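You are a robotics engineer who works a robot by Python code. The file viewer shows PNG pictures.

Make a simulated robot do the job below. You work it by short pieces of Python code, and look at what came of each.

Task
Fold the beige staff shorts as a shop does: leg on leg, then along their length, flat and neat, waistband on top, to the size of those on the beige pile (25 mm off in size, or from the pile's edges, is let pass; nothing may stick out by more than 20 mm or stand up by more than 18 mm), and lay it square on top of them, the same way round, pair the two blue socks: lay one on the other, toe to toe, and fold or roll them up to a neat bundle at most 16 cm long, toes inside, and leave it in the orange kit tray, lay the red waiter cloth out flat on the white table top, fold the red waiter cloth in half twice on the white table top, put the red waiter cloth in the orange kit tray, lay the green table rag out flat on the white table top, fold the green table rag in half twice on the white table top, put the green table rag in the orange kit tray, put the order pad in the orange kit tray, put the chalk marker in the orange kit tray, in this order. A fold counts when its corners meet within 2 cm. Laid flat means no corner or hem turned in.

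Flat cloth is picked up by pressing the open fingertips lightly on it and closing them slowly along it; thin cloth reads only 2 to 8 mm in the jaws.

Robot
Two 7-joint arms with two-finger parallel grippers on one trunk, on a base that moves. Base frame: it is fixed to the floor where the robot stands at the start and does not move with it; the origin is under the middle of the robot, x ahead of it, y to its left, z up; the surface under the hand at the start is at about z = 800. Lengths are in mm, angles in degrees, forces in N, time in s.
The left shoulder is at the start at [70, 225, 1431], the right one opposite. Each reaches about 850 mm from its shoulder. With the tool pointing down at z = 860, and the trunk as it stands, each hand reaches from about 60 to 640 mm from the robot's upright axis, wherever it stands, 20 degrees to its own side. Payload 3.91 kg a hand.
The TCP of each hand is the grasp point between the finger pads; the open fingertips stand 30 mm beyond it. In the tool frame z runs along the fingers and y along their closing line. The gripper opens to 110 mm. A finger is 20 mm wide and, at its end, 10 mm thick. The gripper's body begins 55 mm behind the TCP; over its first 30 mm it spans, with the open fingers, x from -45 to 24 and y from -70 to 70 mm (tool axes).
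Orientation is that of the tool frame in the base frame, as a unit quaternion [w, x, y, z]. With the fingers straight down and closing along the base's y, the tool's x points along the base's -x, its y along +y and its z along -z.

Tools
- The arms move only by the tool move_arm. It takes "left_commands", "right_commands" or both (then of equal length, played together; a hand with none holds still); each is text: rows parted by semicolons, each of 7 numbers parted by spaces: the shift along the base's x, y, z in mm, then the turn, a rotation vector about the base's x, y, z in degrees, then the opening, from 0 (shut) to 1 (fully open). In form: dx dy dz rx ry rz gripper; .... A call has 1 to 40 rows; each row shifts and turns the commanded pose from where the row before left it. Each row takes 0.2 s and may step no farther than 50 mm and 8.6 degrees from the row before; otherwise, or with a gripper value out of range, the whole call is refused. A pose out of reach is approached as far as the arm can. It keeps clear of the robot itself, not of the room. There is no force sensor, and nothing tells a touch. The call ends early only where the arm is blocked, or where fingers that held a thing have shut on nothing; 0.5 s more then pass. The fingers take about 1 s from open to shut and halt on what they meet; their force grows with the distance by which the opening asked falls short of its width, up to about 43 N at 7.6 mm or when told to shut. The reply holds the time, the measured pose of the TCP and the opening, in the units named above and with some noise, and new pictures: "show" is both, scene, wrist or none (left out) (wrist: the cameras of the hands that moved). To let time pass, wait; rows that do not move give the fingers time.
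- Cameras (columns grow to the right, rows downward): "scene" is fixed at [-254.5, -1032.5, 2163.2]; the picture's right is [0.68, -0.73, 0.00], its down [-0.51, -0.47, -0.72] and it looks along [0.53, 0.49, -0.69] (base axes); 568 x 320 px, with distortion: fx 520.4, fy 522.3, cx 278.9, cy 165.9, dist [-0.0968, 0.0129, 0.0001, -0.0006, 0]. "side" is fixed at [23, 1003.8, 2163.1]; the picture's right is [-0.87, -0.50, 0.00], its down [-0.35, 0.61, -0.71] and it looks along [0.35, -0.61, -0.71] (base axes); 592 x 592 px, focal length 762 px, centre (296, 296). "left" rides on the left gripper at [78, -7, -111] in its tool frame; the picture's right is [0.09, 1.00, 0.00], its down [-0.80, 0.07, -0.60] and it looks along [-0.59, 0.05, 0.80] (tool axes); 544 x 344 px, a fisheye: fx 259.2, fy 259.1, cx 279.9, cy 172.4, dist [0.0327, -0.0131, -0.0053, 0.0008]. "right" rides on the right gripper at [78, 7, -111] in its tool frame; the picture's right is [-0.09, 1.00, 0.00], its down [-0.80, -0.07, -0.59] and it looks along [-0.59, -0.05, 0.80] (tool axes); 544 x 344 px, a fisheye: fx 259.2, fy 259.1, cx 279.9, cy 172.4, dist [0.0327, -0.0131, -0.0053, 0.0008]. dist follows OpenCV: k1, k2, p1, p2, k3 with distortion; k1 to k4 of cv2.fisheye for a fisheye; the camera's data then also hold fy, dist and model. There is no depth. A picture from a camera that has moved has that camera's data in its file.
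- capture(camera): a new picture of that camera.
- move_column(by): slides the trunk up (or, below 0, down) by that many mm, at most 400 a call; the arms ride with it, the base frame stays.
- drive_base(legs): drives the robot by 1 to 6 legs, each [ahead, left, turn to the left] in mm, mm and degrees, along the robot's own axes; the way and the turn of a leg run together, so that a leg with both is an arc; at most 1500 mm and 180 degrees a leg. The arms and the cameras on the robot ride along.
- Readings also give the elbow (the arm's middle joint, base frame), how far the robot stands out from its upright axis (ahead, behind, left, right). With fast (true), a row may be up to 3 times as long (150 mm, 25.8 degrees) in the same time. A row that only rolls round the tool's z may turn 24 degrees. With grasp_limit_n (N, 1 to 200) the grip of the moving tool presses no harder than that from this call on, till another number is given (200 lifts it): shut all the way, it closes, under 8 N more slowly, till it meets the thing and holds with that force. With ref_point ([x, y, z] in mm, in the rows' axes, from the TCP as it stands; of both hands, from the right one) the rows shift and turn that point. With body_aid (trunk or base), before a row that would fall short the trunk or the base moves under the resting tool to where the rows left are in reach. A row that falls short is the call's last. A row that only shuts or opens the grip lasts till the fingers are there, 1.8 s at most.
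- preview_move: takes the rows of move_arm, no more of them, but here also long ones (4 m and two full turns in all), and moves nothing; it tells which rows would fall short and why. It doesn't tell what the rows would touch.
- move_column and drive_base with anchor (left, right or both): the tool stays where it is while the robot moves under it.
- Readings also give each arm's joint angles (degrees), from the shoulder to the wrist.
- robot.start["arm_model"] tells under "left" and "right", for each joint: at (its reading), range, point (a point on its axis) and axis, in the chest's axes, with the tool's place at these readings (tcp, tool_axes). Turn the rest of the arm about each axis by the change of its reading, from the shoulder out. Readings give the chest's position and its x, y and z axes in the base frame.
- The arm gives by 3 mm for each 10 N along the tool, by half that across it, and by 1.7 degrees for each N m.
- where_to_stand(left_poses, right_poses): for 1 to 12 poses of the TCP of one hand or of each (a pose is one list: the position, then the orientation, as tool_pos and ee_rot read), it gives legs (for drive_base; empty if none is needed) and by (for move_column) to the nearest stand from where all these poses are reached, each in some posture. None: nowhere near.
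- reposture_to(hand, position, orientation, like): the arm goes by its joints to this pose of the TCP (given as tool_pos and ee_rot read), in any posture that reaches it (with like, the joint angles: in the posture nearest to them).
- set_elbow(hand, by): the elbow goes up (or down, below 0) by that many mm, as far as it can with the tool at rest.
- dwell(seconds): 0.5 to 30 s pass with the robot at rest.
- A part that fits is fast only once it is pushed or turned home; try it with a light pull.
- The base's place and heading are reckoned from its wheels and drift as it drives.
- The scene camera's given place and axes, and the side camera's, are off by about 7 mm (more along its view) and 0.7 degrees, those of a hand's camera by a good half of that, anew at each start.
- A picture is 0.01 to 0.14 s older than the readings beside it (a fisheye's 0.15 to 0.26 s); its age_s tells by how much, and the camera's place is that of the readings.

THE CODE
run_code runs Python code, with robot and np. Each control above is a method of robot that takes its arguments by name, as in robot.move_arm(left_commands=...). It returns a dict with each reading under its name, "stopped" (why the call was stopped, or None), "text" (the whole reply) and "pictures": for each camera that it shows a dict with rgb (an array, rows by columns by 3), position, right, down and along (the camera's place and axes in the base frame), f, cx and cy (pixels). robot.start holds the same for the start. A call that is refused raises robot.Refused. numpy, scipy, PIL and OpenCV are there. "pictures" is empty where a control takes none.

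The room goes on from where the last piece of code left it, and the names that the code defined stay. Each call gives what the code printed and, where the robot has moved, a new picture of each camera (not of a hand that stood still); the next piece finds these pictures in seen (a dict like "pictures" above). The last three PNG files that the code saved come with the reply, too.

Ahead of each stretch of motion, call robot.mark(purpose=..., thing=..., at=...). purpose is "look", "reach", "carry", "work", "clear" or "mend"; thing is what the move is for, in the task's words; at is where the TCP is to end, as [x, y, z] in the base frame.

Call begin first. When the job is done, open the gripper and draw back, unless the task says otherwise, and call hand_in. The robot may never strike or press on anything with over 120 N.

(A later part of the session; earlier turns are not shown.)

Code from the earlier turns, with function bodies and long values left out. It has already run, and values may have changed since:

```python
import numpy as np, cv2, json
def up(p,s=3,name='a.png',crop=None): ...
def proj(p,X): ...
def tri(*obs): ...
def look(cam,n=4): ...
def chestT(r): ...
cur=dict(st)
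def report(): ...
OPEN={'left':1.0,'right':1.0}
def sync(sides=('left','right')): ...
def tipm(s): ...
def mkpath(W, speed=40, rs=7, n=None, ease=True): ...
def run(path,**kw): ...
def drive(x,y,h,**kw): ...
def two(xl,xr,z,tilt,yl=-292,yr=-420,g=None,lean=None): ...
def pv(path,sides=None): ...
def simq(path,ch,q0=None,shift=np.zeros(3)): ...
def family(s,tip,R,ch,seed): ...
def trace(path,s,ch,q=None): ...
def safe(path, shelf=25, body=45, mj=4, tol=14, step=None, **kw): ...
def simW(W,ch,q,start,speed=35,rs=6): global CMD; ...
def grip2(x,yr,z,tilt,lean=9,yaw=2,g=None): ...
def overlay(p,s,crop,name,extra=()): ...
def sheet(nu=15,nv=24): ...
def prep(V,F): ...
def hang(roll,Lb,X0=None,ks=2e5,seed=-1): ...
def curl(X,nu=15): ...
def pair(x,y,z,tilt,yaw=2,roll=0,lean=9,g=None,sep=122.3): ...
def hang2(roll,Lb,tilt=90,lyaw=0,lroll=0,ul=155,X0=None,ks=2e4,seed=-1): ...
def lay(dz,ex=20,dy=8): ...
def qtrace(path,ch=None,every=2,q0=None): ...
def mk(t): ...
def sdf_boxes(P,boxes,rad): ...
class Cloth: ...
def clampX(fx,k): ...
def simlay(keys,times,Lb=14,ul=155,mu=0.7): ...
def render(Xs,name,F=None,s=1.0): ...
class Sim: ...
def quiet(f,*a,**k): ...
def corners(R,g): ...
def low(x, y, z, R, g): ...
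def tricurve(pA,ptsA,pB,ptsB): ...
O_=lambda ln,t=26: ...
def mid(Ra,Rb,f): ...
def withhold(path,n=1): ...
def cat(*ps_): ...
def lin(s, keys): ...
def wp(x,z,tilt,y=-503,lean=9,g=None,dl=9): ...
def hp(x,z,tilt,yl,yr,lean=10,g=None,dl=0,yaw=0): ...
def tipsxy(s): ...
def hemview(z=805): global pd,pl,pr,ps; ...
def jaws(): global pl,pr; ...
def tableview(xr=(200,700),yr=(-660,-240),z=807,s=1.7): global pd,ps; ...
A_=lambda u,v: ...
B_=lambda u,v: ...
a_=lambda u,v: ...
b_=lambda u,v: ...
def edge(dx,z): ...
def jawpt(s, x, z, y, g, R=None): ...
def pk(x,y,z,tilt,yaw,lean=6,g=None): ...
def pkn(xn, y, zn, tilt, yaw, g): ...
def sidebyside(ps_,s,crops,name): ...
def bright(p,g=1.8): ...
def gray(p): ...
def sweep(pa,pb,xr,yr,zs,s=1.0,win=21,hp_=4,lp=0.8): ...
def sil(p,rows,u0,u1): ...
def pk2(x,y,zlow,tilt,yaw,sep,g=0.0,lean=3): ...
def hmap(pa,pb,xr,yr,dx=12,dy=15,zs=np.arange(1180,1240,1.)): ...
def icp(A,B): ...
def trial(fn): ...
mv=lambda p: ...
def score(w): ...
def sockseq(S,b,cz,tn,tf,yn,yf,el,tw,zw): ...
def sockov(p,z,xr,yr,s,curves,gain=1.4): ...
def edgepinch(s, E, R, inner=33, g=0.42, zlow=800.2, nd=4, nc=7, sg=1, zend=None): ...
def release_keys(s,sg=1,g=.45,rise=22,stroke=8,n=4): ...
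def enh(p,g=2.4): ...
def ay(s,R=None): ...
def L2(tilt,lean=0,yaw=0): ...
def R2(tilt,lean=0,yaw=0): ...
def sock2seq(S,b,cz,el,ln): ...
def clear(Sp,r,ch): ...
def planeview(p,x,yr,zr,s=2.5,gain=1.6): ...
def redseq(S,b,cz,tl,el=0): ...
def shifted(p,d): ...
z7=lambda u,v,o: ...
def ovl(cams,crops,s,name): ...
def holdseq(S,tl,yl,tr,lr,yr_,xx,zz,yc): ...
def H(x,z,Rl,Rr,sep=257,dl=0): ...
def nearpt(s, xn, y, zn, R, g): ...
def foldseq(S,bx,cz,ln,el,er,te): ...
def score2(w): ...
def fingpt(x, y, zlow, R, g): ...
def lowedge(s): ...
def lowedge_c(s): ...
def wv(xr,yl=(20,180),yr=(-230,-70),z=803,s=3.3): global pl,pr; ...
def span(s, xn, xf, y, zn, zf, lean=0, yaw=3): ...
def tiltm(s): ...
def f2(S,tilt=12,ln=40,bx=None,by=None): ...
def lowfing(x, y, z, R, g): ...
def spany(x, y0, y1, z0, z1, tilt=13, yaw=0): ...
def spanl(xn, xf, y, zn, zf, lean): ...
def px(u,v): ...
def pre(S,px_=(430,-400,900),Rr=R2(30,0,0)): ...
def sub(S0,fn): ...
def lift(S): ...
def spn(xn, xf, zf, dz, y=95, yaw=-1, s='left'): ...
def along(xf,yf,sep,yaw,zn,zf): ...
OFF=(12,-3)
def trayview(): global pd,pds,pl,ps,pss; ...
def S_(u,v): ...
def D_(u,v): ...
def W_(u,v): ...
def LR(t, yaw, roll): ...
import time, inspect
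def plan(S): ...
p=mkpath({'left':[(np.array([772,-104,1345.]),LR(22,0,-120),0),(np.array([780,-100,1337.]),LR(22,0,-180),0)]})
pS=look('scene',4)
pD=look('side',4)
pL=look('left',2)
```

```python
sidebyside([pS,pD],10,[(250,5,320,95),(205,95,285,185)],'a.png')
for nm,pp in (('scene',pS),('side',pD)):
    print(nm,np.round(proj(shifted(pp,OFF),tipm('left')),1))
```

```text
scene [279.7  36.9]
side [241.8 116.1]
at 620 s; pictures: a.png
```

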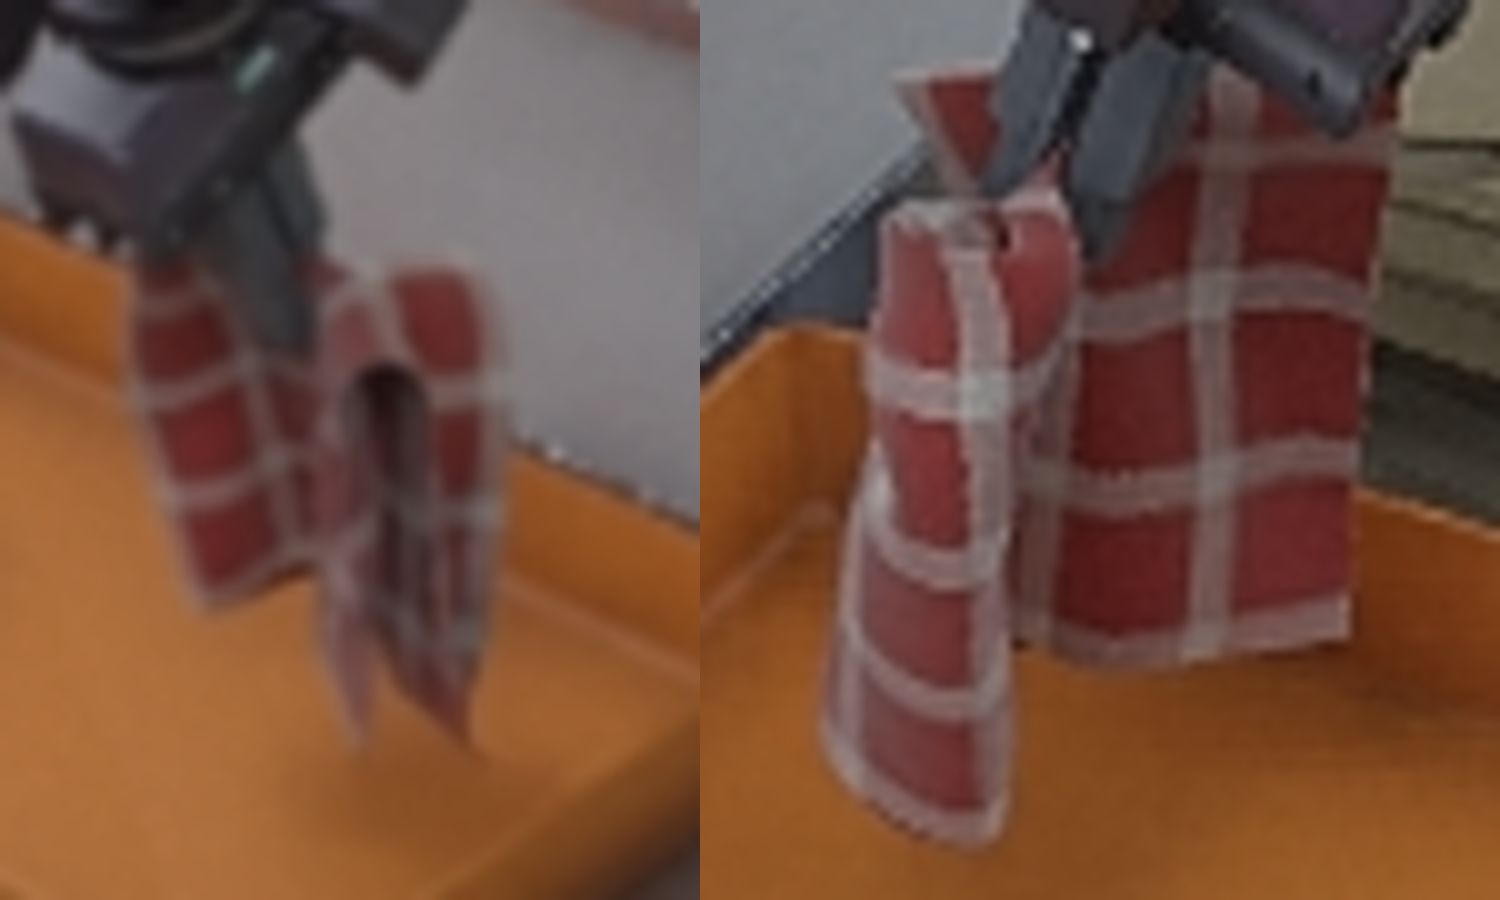

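```python
sS=shifted(pS,OFF); sD=shifted(pD,OFF)
print('spine bottom',tri((sS,270.5,66),(sD,233.5,179)))
print('top free bottom',tri((sS,286,81),(sD,270,158.5)))
print('top free bottom (wrist)',tri((pL,815/2.4,12/2.4),(sD,270,158.5)))
print('base free bottom (wrist)',tri((pL,760/2.4,45/2.4),(sS,297.5,80)))
print('base upper free',tri((pL,463/2.4,205/2.4),(sD,224.5,102.7)))
print('top upper free',tri((pL,903/2.4,130/2.4),(sD,275,103)))
```

```text
spine bottom (array([ 781.1,  -56.4, 1212.1]), [1.4, 1.4])
top free bottom (array([ 749.8, -151.4, 1215.8]), [1.2, 1.2])
top free bottom (wrist) (array([ 770.9, -178.4, 1191.6]), [4.5, 4.5])
base free bottom (wrist) (array([ 794.1, -159.7, 1201.4]), [0.9, 0.9])
base upper free (array([ 832. , -118.7, 1340.1]), [1.4, 1.4])
top upper free (array([ 732.2, -153.7, 1351.9]), [2.5, 2.5])
at 620 s; pictures: none, as the robot has not moved
```

```python
V=lambda *a: np.array(a,float)
def plan(S):
    S.arms({'left':[(V(815,-98,1322),LR(19,0,180),0),(V(818,-98,1292),LR(16,0,180),0)]},'down')
    S.arms({'left':[(V(785,-98,1258),LR(13,0,180),0)]},'d2')
    S.arms({'left':[(V(740,-98,1215),LR(12,0,180),0)]},'d3')
    S.arms({'left':[(V(695,-98,1174),LR(12,0,180),0)]},'d4')
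w,log=trial(plan); print(w)
for l in log: print(l)
print([j['range'] for j in robot.start['arm_model']['left']['joints']] if 'joints' in robot.start['arm_model']['left'] else robot.start['arm_model']['left'].keys())
```

```text
{'shelf': 29, 'table': 99, 'body': 94, 'mj': 0, 'err': 20, 'gap': 291}
('down', {'left': ([158, 99, 50, 99], 2, 17, [93, -14, -3, 4, 0, -81, 104])}, 310)
('d2', {'left': ([127, 99, 51, 99], 0, 10, [92, -17, 1, 2, 27, -81, 79])}, 307)
('d3', {'left': ([72, 99, 70, 94], 0, 0, [88, -23, 18, 7, 73, -66, 36])}, 298)
('d4', {'left': ([29, 99, 114, 95], 0, 20, [89, -23, 49, 5, 84, -37, 23])}, 291)
dict_keys(['at', 'range', 'point', 'axis', 'slides', 'tcp', 'tool_axes'])
at 620 s; pictures: none, as the robot has not moved
```

```python
print(robot.start['arm_model']['left']['range'])
for bx in (65,78):
    def plan(S):
        S.drive(bx,anchor=('right',))
        S.arms({'left':[(V(820,-98,1292),LR(18,0,180),0)]},'down')
        S.arms({'left':[(V(787,-98,1258),LR(15,0,180),0)]},'d2')
        S.arms({'left':[(V(742,-98,1215),LR(14,0,180),0)]},'d3')
        S.arms({'left':[(V(697,-98,1174),LR(14,0,180),0)]},'d4')
    w,log=trial(plan); print(bx,w)
    for l in log: print(l)
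```

```text
[[-66.0, 170.0], [-23.0, 147.0], [-147.0, 147.0], [2.0, 144.0], [-84.0, 84.0], [-115.0, 115.0], [-172.0, 172.0]]
65 {'shelf': 22, 'table': 99, 'body': 66, 'mj': 8, 'err': 0, 'gap': 287}
('drive', {'left': ([186, 99, 59, 99], 11, 0, [73, -12, -10, 48, -1, -100, 106]), 'right': ([68, 99, 373, 84], 23, 0, [-17, 8, 17, 121, -52, -68, -46])}, 310)
('down', {'left': ([160, 99, 37, 99], 10, 0, [76, -13, -8, 36, -1, -94, 105])}, 310)
('d2', {'left': ([124, 99, 46, 99], 10, 0, [65, -12, -9, 49, -1, -101, 106])}, 310)
('d3', {'left': ([69, 99, 73, 83], 9, 0, [52, -11, -13, 66, -1, -105, 107])}, 310)
('d4', {'left': ([22, 99, 116, 66], 8, 0, [40, -8, -16, 79, -1, -107, 109])}, 287)
78 {'shelf': 22, 'table': 99, 'body': 62, 'mj': 6, 'err': 0, 'gap': 285}
('drive', {'left': ([183, 99, 46, 99], 11, 0, [73, -12, -10, 48, -1, -100, 106]), 'right': ([68, 99, 373, 84], 21, 0, [-20, 8, 17, 123, -52, -67, -46])}, 310)
('down', {'left': ([160, 99, 37, 99], 10, 0, [71, -12, -9, 44, -1, -98, 106])}, 310)
('d2', {'left': ([124, 99, 46, 96], 10, 0, [62, -12, -10, 55, -1, -103, 106])}, 310)
('d3', {'left': ([69, 99, 73, 80], 7, 0, [50, -10, -13, 70, -1, -107, 108])}, 310)
('d4', {'left': ([22, 99, 116, 62], 6, 0, [38, -8, -17, 83, -1, -108, 109])}, 285)
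at 620 s; pictures: none, as the robot has not moved
```

```python
robot.mark(purpose='carry',thing='red waiter cloth',at=[697,-98,1203])
drive(70,-166.3,0.2,anchor='right')
sync()
print(cur['robot x, y, heading'],np.round(tipm('left'),1))
p=mkpath({'left':[(V(820,-98,1300),LR(18,0,180),0),(V(806,-98,1272),LR(16,0,180),0)]},speed=16)
r=safe(p)
report()
trayview()
```

```text
left [801.7, -100.7, 1365.6] w 4.2 q [73.0, -11.9, -9.5, 48.6, -0.9, -100.1, 106.0]
right [492.4, -445.8, 1046.4] w 49.4 q [-18.0, 7.9, 17.5, 122.0, -53.1, -67.4, -45.4]
base [67.3, -165.9, -0.3] chest [71.2, -165.3, 1438.5] t 621.4
[67.3, -165.9, -0.3] [ 813.1 -100.7 1337.8]
left tip [ 807.2  -98.  1271.2] err [ 1.3  0.  -0.7] w 4.2 q [70, -12, -9, 44, 0, -99, 105]
left shelf,table,wall,body [144, 99, 50, 99] elbow [418.0, -5.0, 1355.0]
right shelf,table,wall,body [73, 99, 378, 83] elbow [64.0, -436.0, 1151.0]
arms 310
at 624 s; pictures: scene, left, side, a.png, c.png
```

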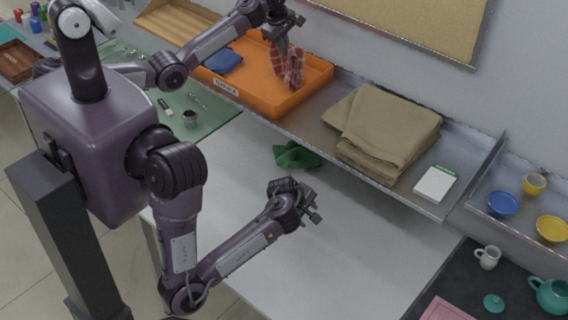

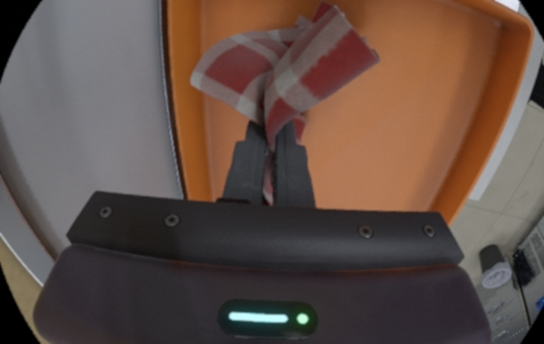

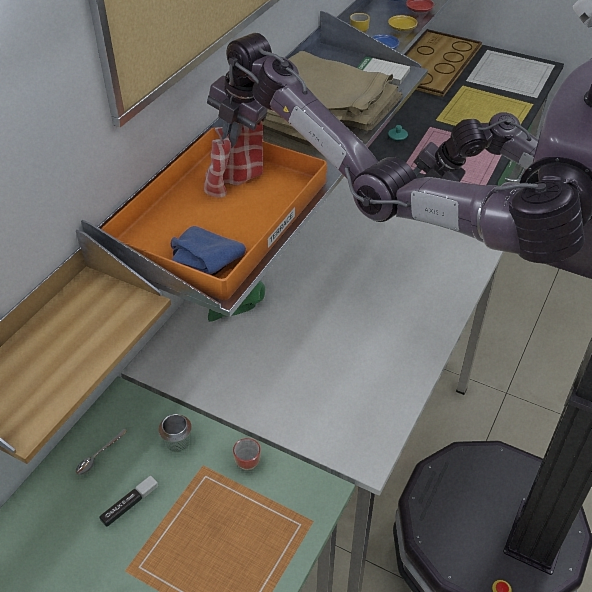

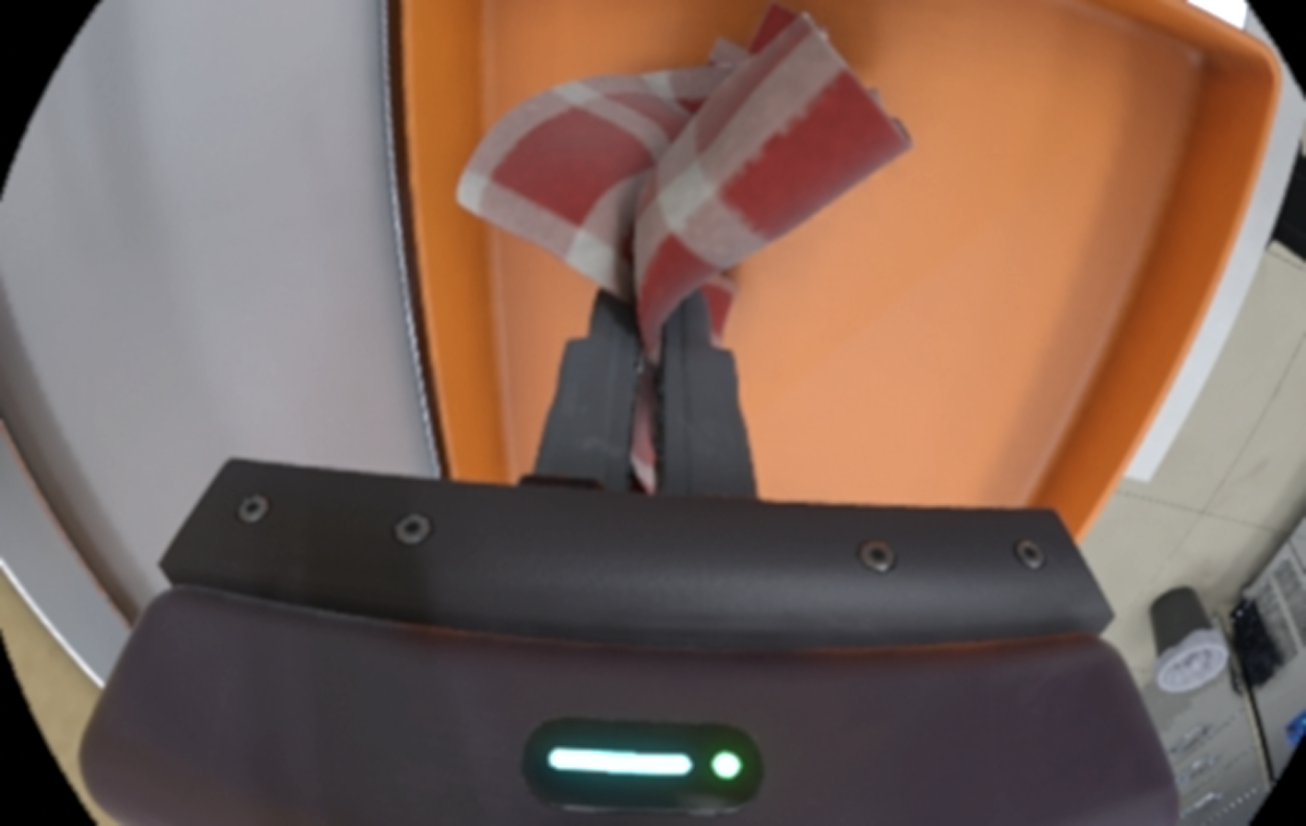

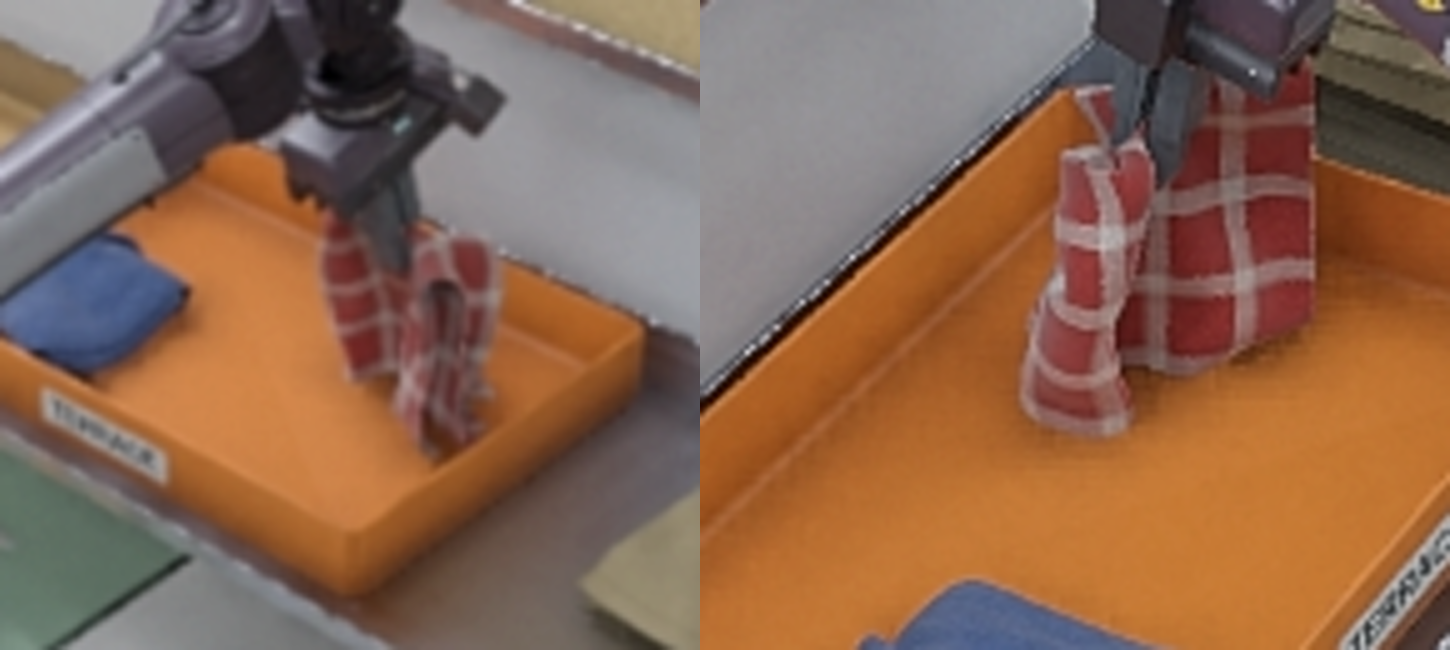

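```python
p=mkpath({'left':[(V(775,-98,1252),LR(14,0,180),0),(V(738,-98,1218),LR(14,0,180),0)]},speed=16)
r=safe(p)
trayview()
```

```text
left tip [ 739.4  -98.3 1217.8] err [ 1.5 -0.4 -0.2] w 4.2 q [51, -10, -14, 69, 1, -107, 106]
at 627 s; pictures: scene, left, side, a.png, c.png
```

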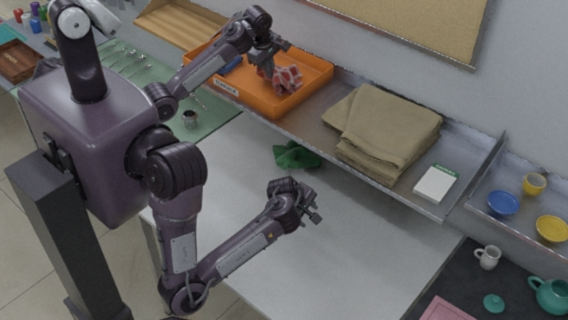

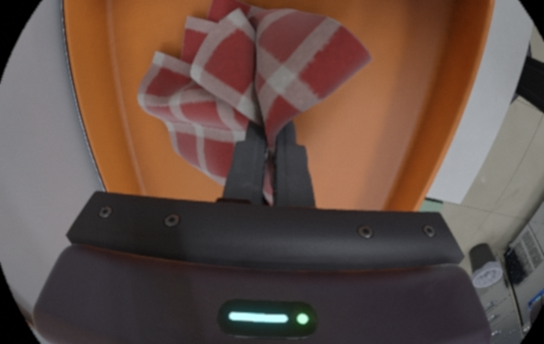

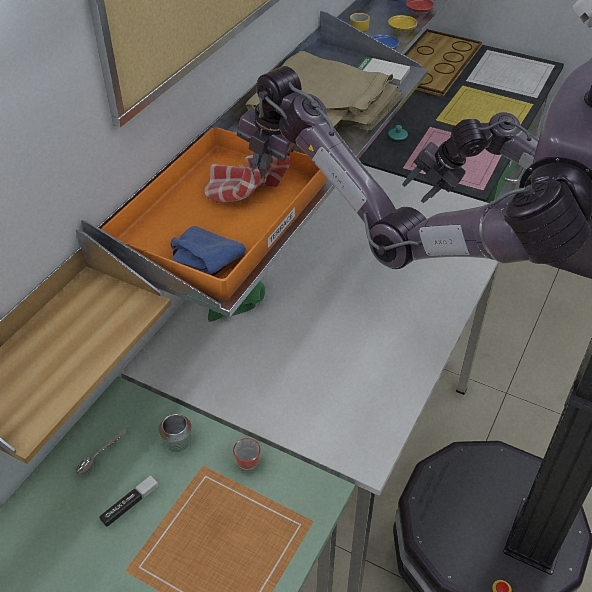

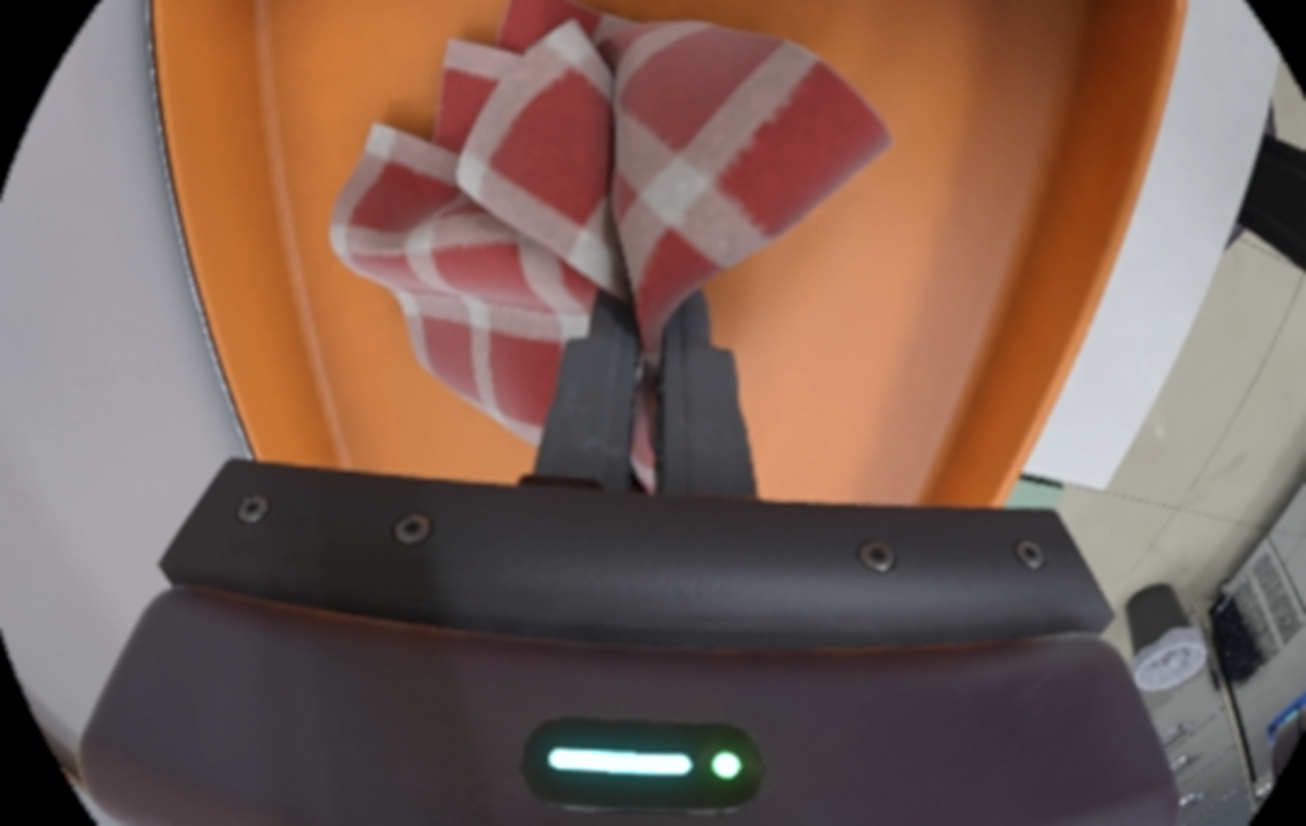

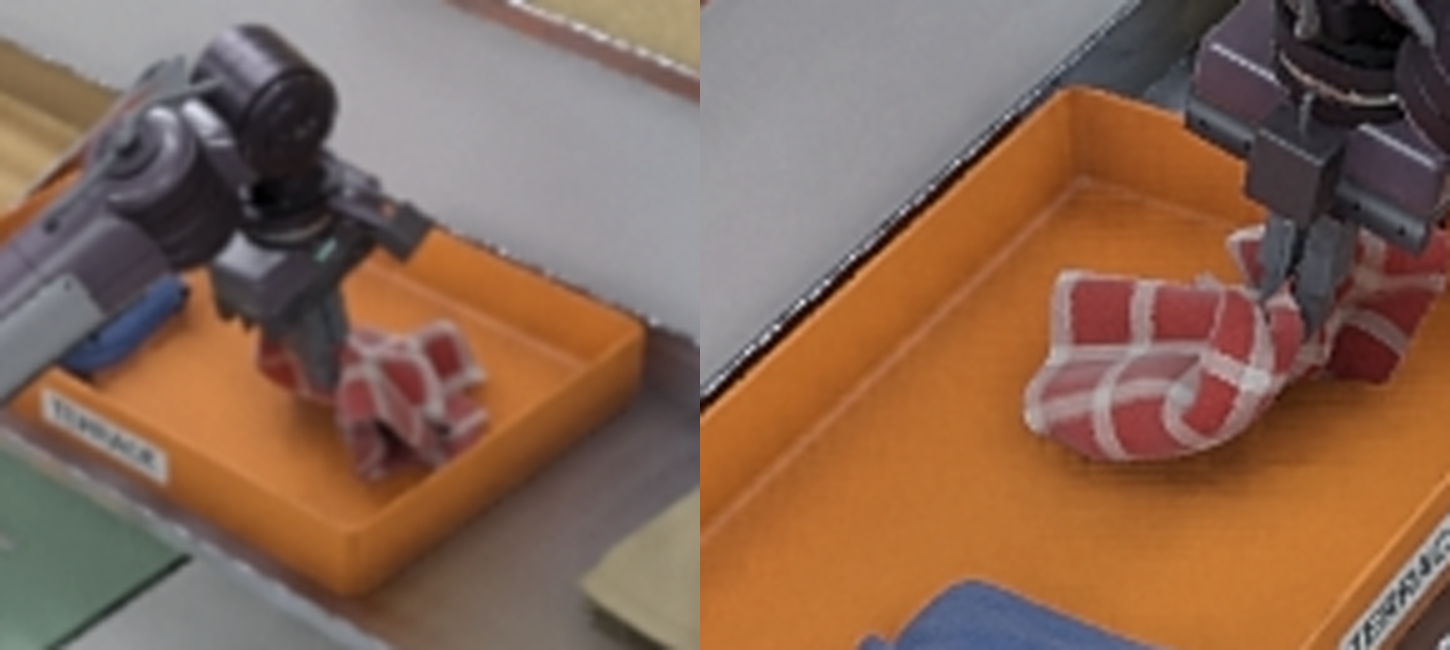

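```python
pS=look('scene',5); pD=look('side',5); pL=look('left',3)
sidebyside([pS,pD],9,[(245,40,325,110),(195,140,300,210)],'a.png')
up(pL,4,'b.png',(110,0,400,200))
```

```text
at 627 s; pictures: a.png, b.png
```

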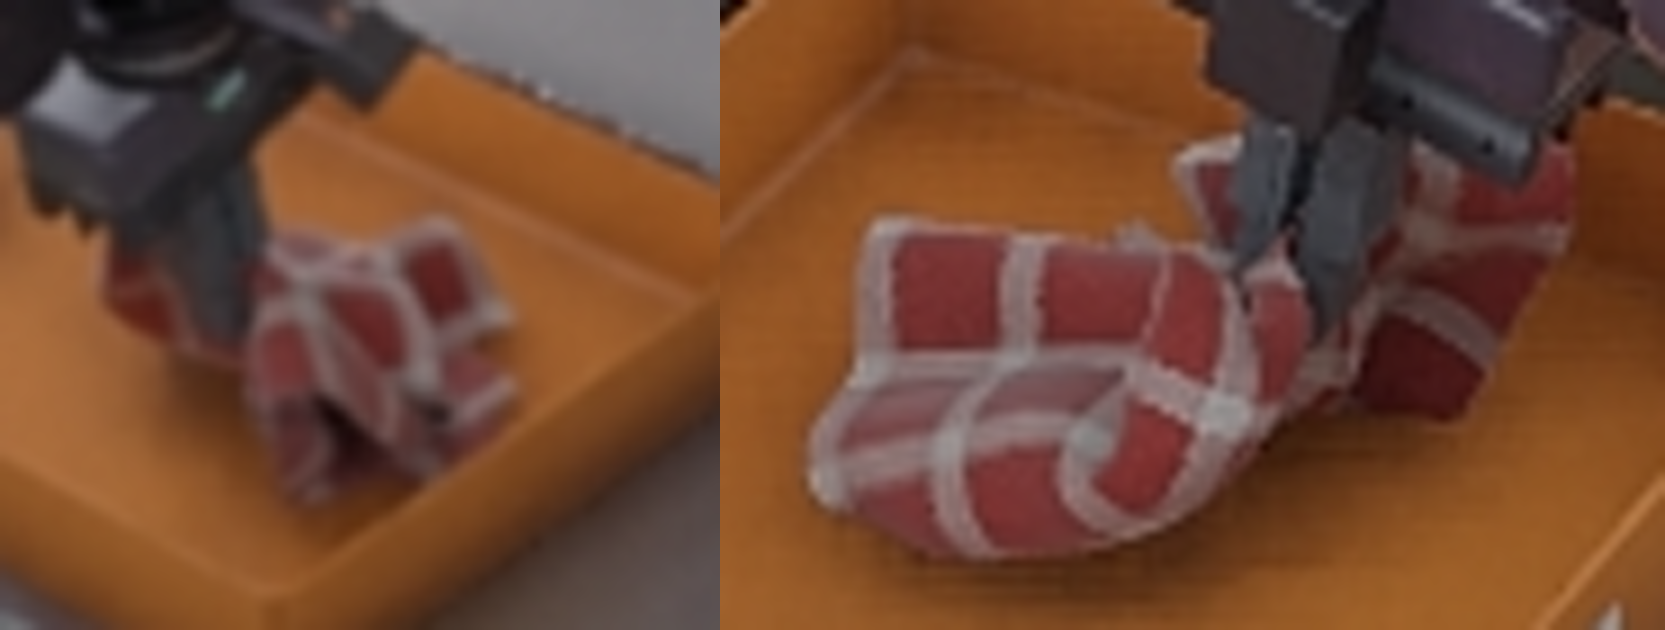

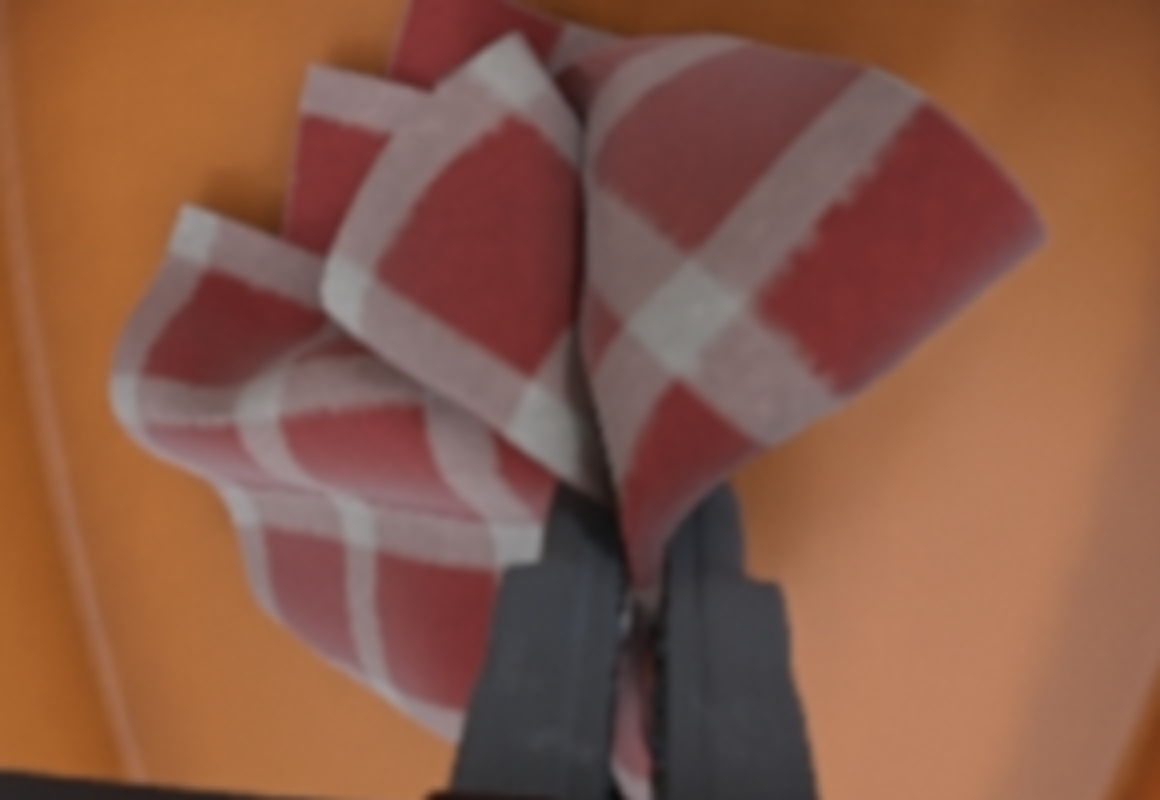

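```python
p=mkpath({'left':[(V(712,-98,1186),LR(21,0,180),0),(V(702,-98,1168),LR(26,0,180),0)]},speed=12)
r=safe(p,shelf=5)
report()
pS=look('scene',5); pD=look('side',5); pL=look('left',3)
sidebyside([pS,pD],9,[(235,45,315,115),(205,145,310,215)],'a.png')
up(pL,4,'b.png',(80,0,400,220))
```

```text
{'left': ([1, 99, 117, 67], 8, 0, [33, -3, -23, 89, 2, -97, 111])}
Traceback (most recent call last):
  File "code336", line 2, in <module>
    r=safe(p,shelf=5)
  File "code59", line 6, in safe
    if bad: print(o); raise RuntimeError('margins')
                      ^^^^^^^^^^^^^^^^^^^^^^^^^^^^^
RuntimeError: margins
at 627 s; pictures: none, as the robot has not moved
```

```python
import dis
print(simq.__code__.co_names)
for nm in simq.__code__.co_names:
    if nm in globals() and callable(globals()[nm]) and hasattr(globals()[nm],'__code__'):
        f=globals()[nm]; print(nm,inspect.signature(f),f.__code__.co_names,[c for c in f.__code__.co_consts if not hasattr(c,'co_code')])
for (x,z,t) in [(702,1168,26),(702,1168,20),(702,1168,14),(715,1168,26),(730,1168,26),(702,1180,26)]:
    pp=mkpath({'left':[(V(x,-98,z),LR(t,0,180),0)]},speed=12)
    print(x,z,t,simq(pp,chestT(cur)))
```

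```text
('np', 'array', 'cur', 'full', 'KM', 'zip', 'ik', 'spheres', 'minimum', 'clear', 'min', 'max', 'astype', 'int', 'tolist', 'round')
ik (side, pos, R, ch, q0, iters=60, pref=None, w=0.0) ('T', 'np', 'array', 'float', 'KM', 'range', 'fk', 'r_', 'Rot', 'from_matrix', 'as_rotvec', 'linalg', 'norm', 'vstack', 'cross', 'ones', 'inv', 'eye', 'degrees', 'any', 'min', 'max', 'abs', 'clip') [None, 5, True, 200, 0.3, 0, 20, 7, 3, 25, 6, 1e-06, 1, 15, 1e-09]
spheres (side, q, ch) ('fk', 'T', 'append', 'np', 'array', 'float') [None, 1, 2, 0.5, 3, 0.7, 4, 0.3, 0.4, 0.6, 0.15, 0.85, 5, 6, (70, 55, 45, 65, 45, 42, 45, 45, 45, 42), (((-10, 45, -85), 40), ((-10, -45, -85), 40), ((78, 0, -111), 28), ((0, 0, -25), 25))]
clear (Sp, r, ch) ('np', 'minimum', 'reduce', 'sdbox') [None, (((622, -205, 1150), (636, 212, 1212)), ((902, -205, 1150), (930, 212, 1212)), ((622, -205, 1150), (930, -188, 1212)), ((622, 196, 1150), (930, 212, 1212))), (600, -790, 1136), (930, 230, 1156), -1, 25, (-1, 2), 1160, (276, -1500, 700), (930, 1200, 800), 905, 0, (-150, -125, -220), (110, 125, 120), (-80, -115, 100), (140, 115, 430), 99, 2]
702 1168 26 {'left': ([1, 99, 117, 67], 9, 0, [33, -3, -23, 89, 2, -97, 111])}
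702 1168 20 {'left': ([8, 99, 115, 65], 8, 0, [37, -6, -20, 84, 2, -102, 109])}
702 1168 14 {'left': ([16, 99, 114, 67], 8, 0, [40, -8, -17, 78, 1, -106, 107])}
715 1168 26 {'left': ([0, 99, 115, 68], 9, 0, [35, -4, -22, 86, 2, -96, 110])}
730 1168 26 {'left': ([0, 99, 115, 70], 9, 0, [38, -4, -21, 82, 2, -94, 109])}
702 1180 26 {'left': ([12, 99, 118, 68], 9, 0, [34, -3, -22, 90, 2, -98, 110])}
at 627 s; pictures: none, as the robot has not moved
```

```python
p=mkpath({'left':[(V(712,-98,1186),LR(18,0,180),0),(V(702,-98,1168),LR(21,0,180),0)]},speed=12)
r=safe(p,shelf=5)
report()
pS=look('scene',5); pD=look('side',5); pL=look('left',3)
sidebyside([pS,pD],9,[(235,45,315,115),(205,145,310,215)],'a.png')
up(pL,4,'b.png',(80,0,400,220))
```

```text
left tip [ 706.   -98.3 1175.8] err [ 3.3 -0.2  7.5] w 4.2 q [36, -5, -21, 87, 2, -101, 109]
left shelf,table,wall,body [15, 99, 166, 67] elbow [327.0, 30.0, 1208.0]
right shelf,table,wall,body [73, 99, 378, 84] elbow [65.0, -436.0, 1151.0]
arms 278
at 629 s; pictures: scene, left, side, a.png, b.png
```

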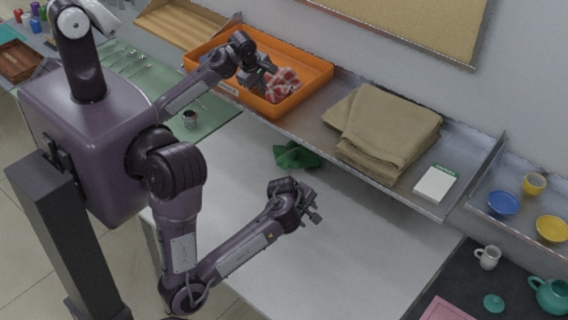

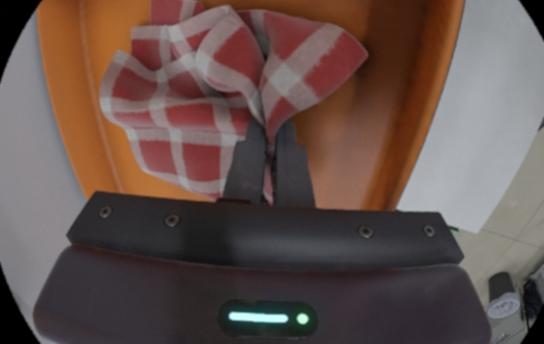

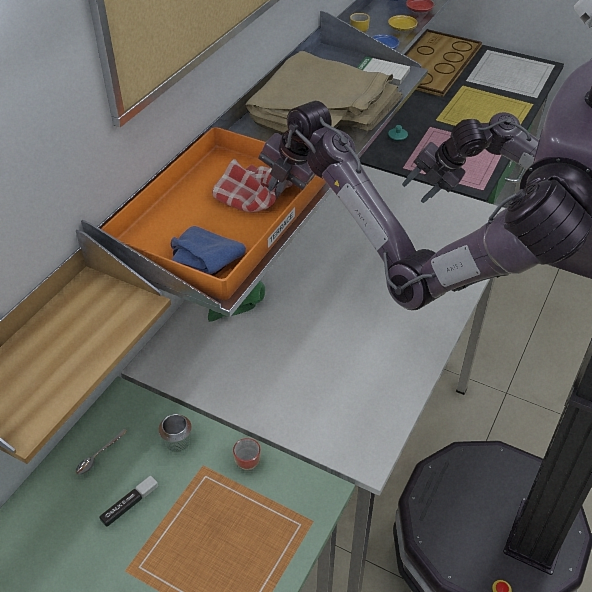

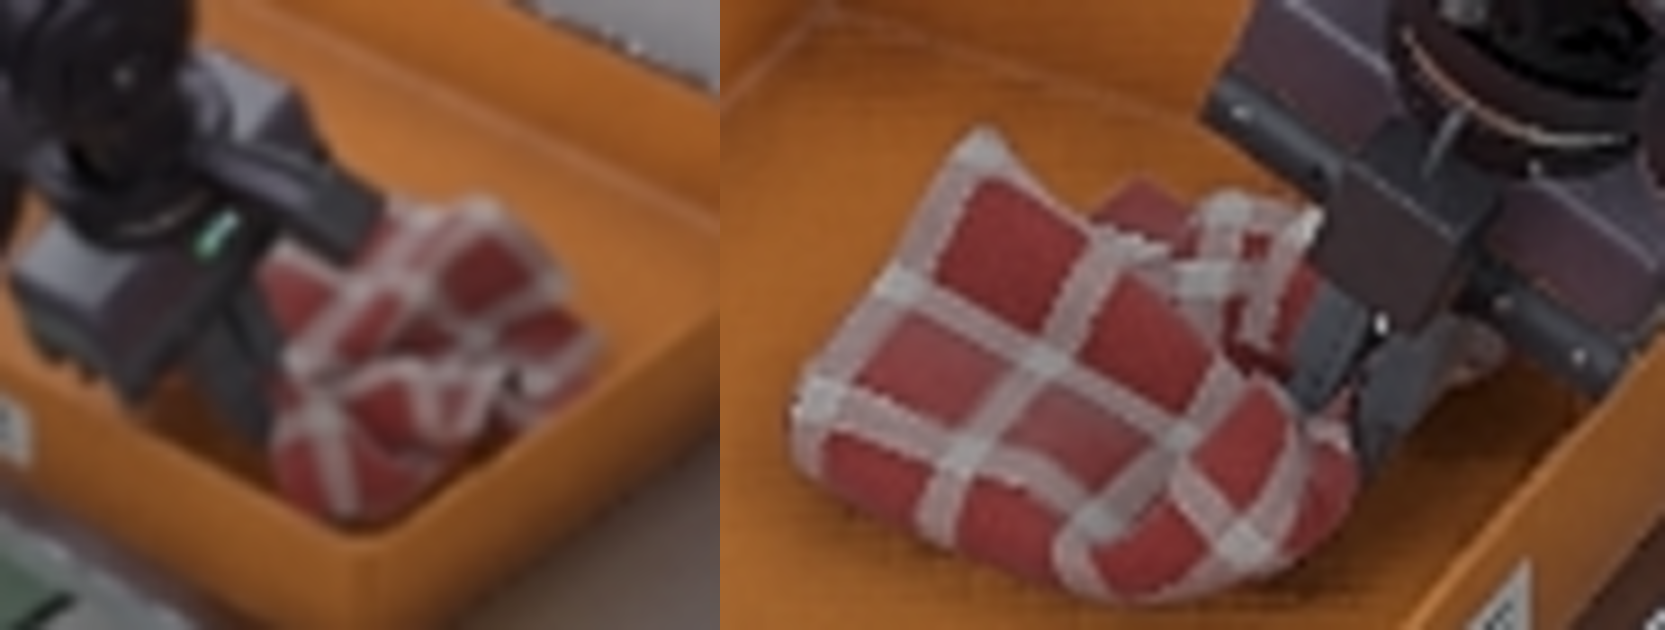

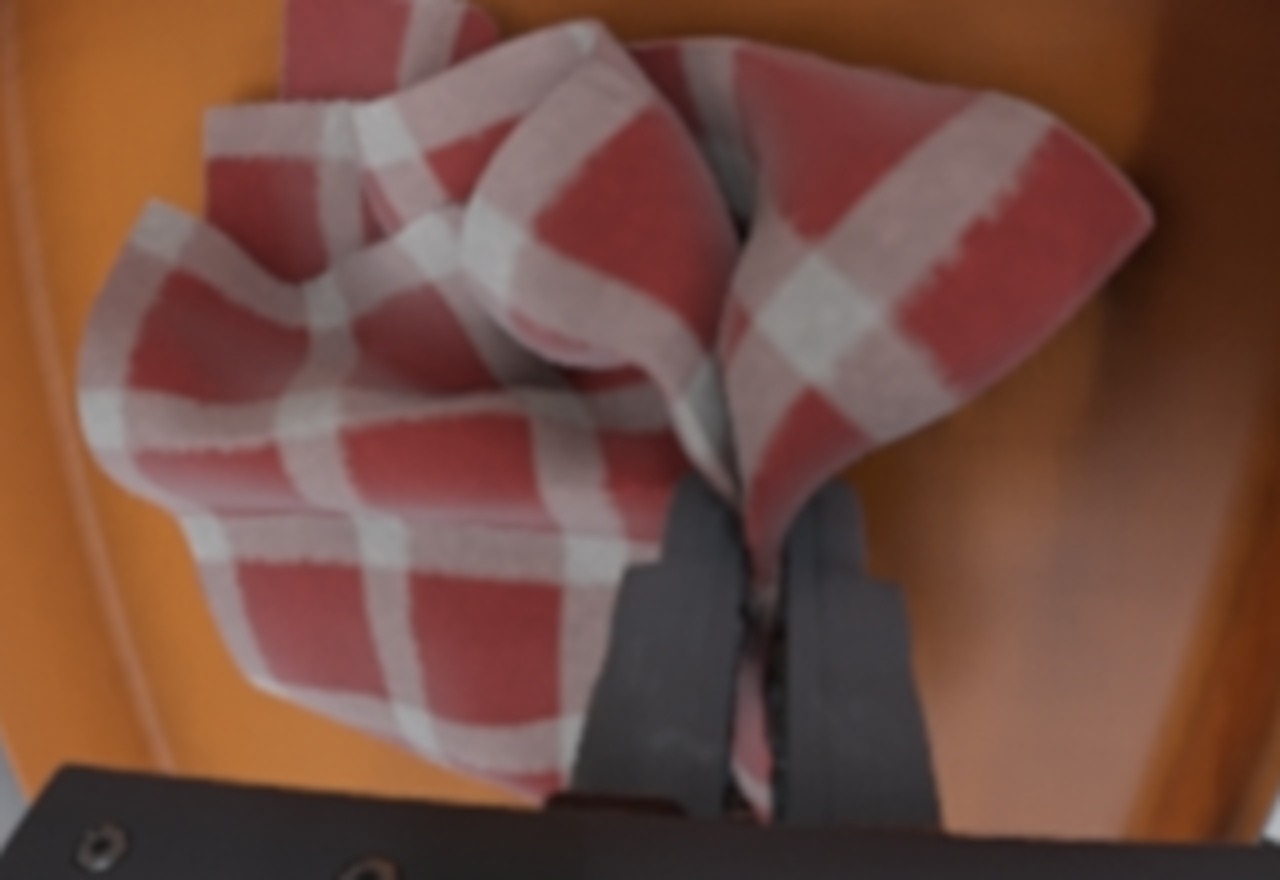

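```python
robot.mark(purpose='mend',thing='red waiter cloth',at=[695,-98,1215])
sync()
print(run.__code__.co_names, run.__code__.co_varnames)
p=mkpath({'left':[(V(708,-98,1186),LR(19,0,180),0)]},speed=12)
t0=cur['time_s']
r=safe(p,shelf=5,grasp_limit_n=3)
print(cur['time_s']-t0,cur['left_grip_width'])
print(cur['text'][-600:])
pL=look('left',2); up(pL,4,'b.png',(80,0,400,220))
```

```text
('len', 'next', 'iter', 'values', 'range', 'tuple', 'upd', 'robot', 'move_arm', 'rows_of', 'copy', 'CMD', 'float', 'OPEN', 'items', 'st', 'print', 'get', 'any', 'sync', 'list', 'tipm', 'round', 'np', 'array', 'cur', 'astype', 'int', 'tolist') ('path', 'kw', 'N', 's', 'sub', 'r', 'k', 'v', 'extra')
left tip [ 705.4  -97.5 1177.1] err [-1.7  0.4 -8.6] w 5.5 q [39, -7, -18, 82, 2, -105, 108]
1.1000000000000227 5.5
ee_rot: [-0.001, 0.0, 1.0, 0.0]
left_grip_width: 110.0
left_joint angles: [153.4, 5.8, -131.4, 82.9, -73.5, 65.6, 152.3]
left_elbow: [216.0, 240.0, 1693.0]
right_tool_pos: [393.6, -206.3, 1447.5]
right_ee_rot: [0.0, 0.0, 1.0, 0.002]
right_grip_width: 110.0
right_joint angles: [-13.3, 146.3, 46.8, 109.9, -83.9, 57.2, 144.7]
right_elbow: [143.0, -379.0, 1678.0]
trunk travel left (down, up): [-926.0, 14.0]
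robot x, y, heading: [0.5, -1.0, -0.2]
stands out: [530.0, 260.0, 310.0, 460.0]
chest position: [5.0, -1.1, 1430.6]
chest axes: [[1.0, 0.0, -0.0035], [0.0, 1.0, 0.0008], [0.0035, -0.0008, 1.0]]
at 630 s; pictures: scene, left, side, b.png
```

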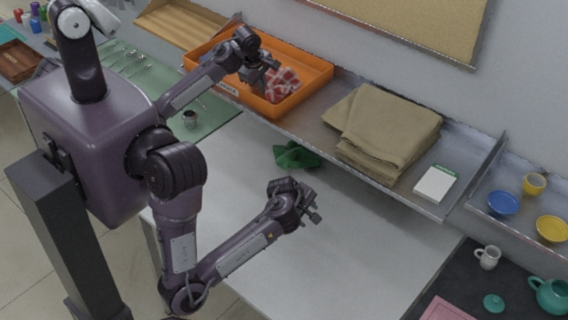

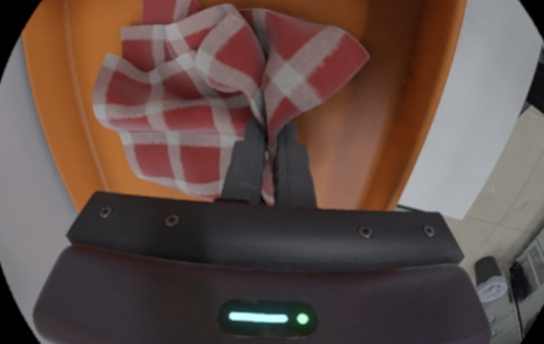

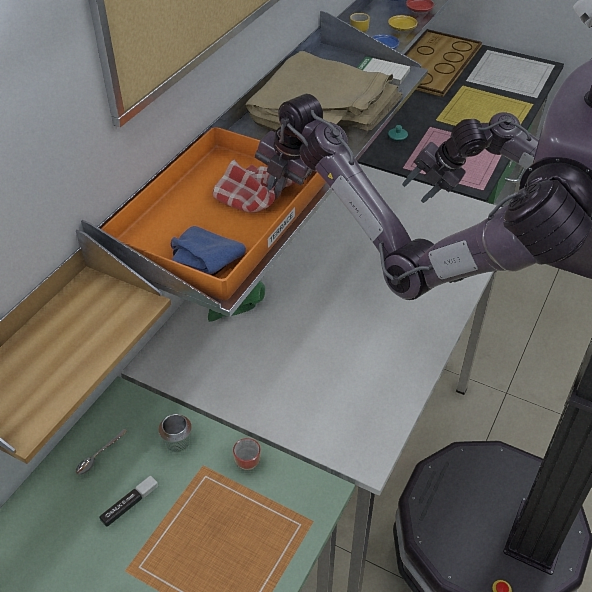

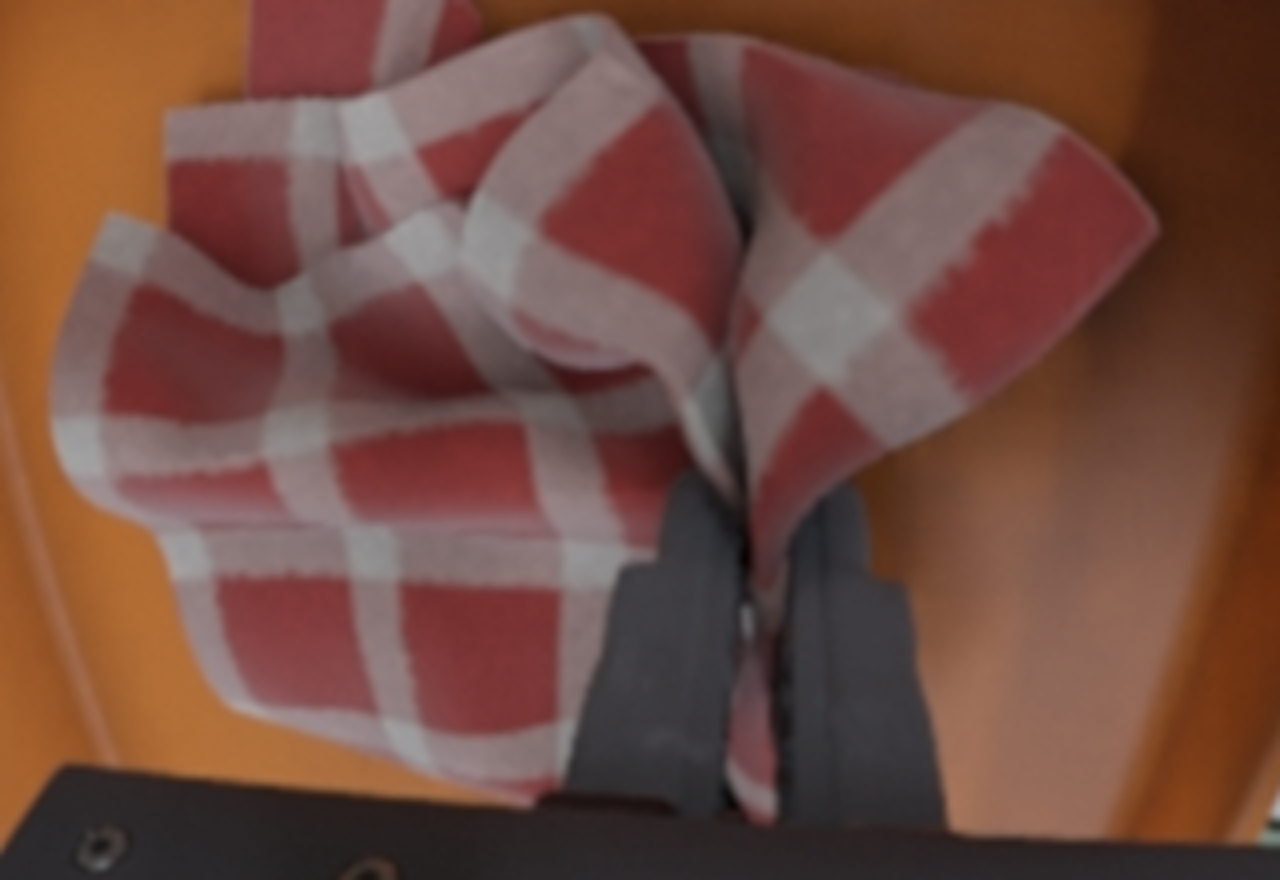

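```python
sync()
print('R2(20,30)\n',np.round(R2(20,30),2)); print('L2(20,15)\n',np.round(L2(20,15),2))
print(cur['right_joint angles'],np.round(tipm('right')))
```

```text
R2(20,30)
 [[ 0.17 -0.94  0.3 ]
 [-0.87  0.    0.5 ]
 [-0.47 -0.34 -0.81]]
L2(20,15)
 [[ 0.09  0.94  0.33]
 [ 0.97  0.   -0.26]
 [-0.24  0.34 -0.91]]
[-17.7, 7.9, 17.4, 121.7, -53.2, -67.5, -45.4] [ 509. -446. 1020.]
at 630 s; pictures: none, as the robot has not moved
```

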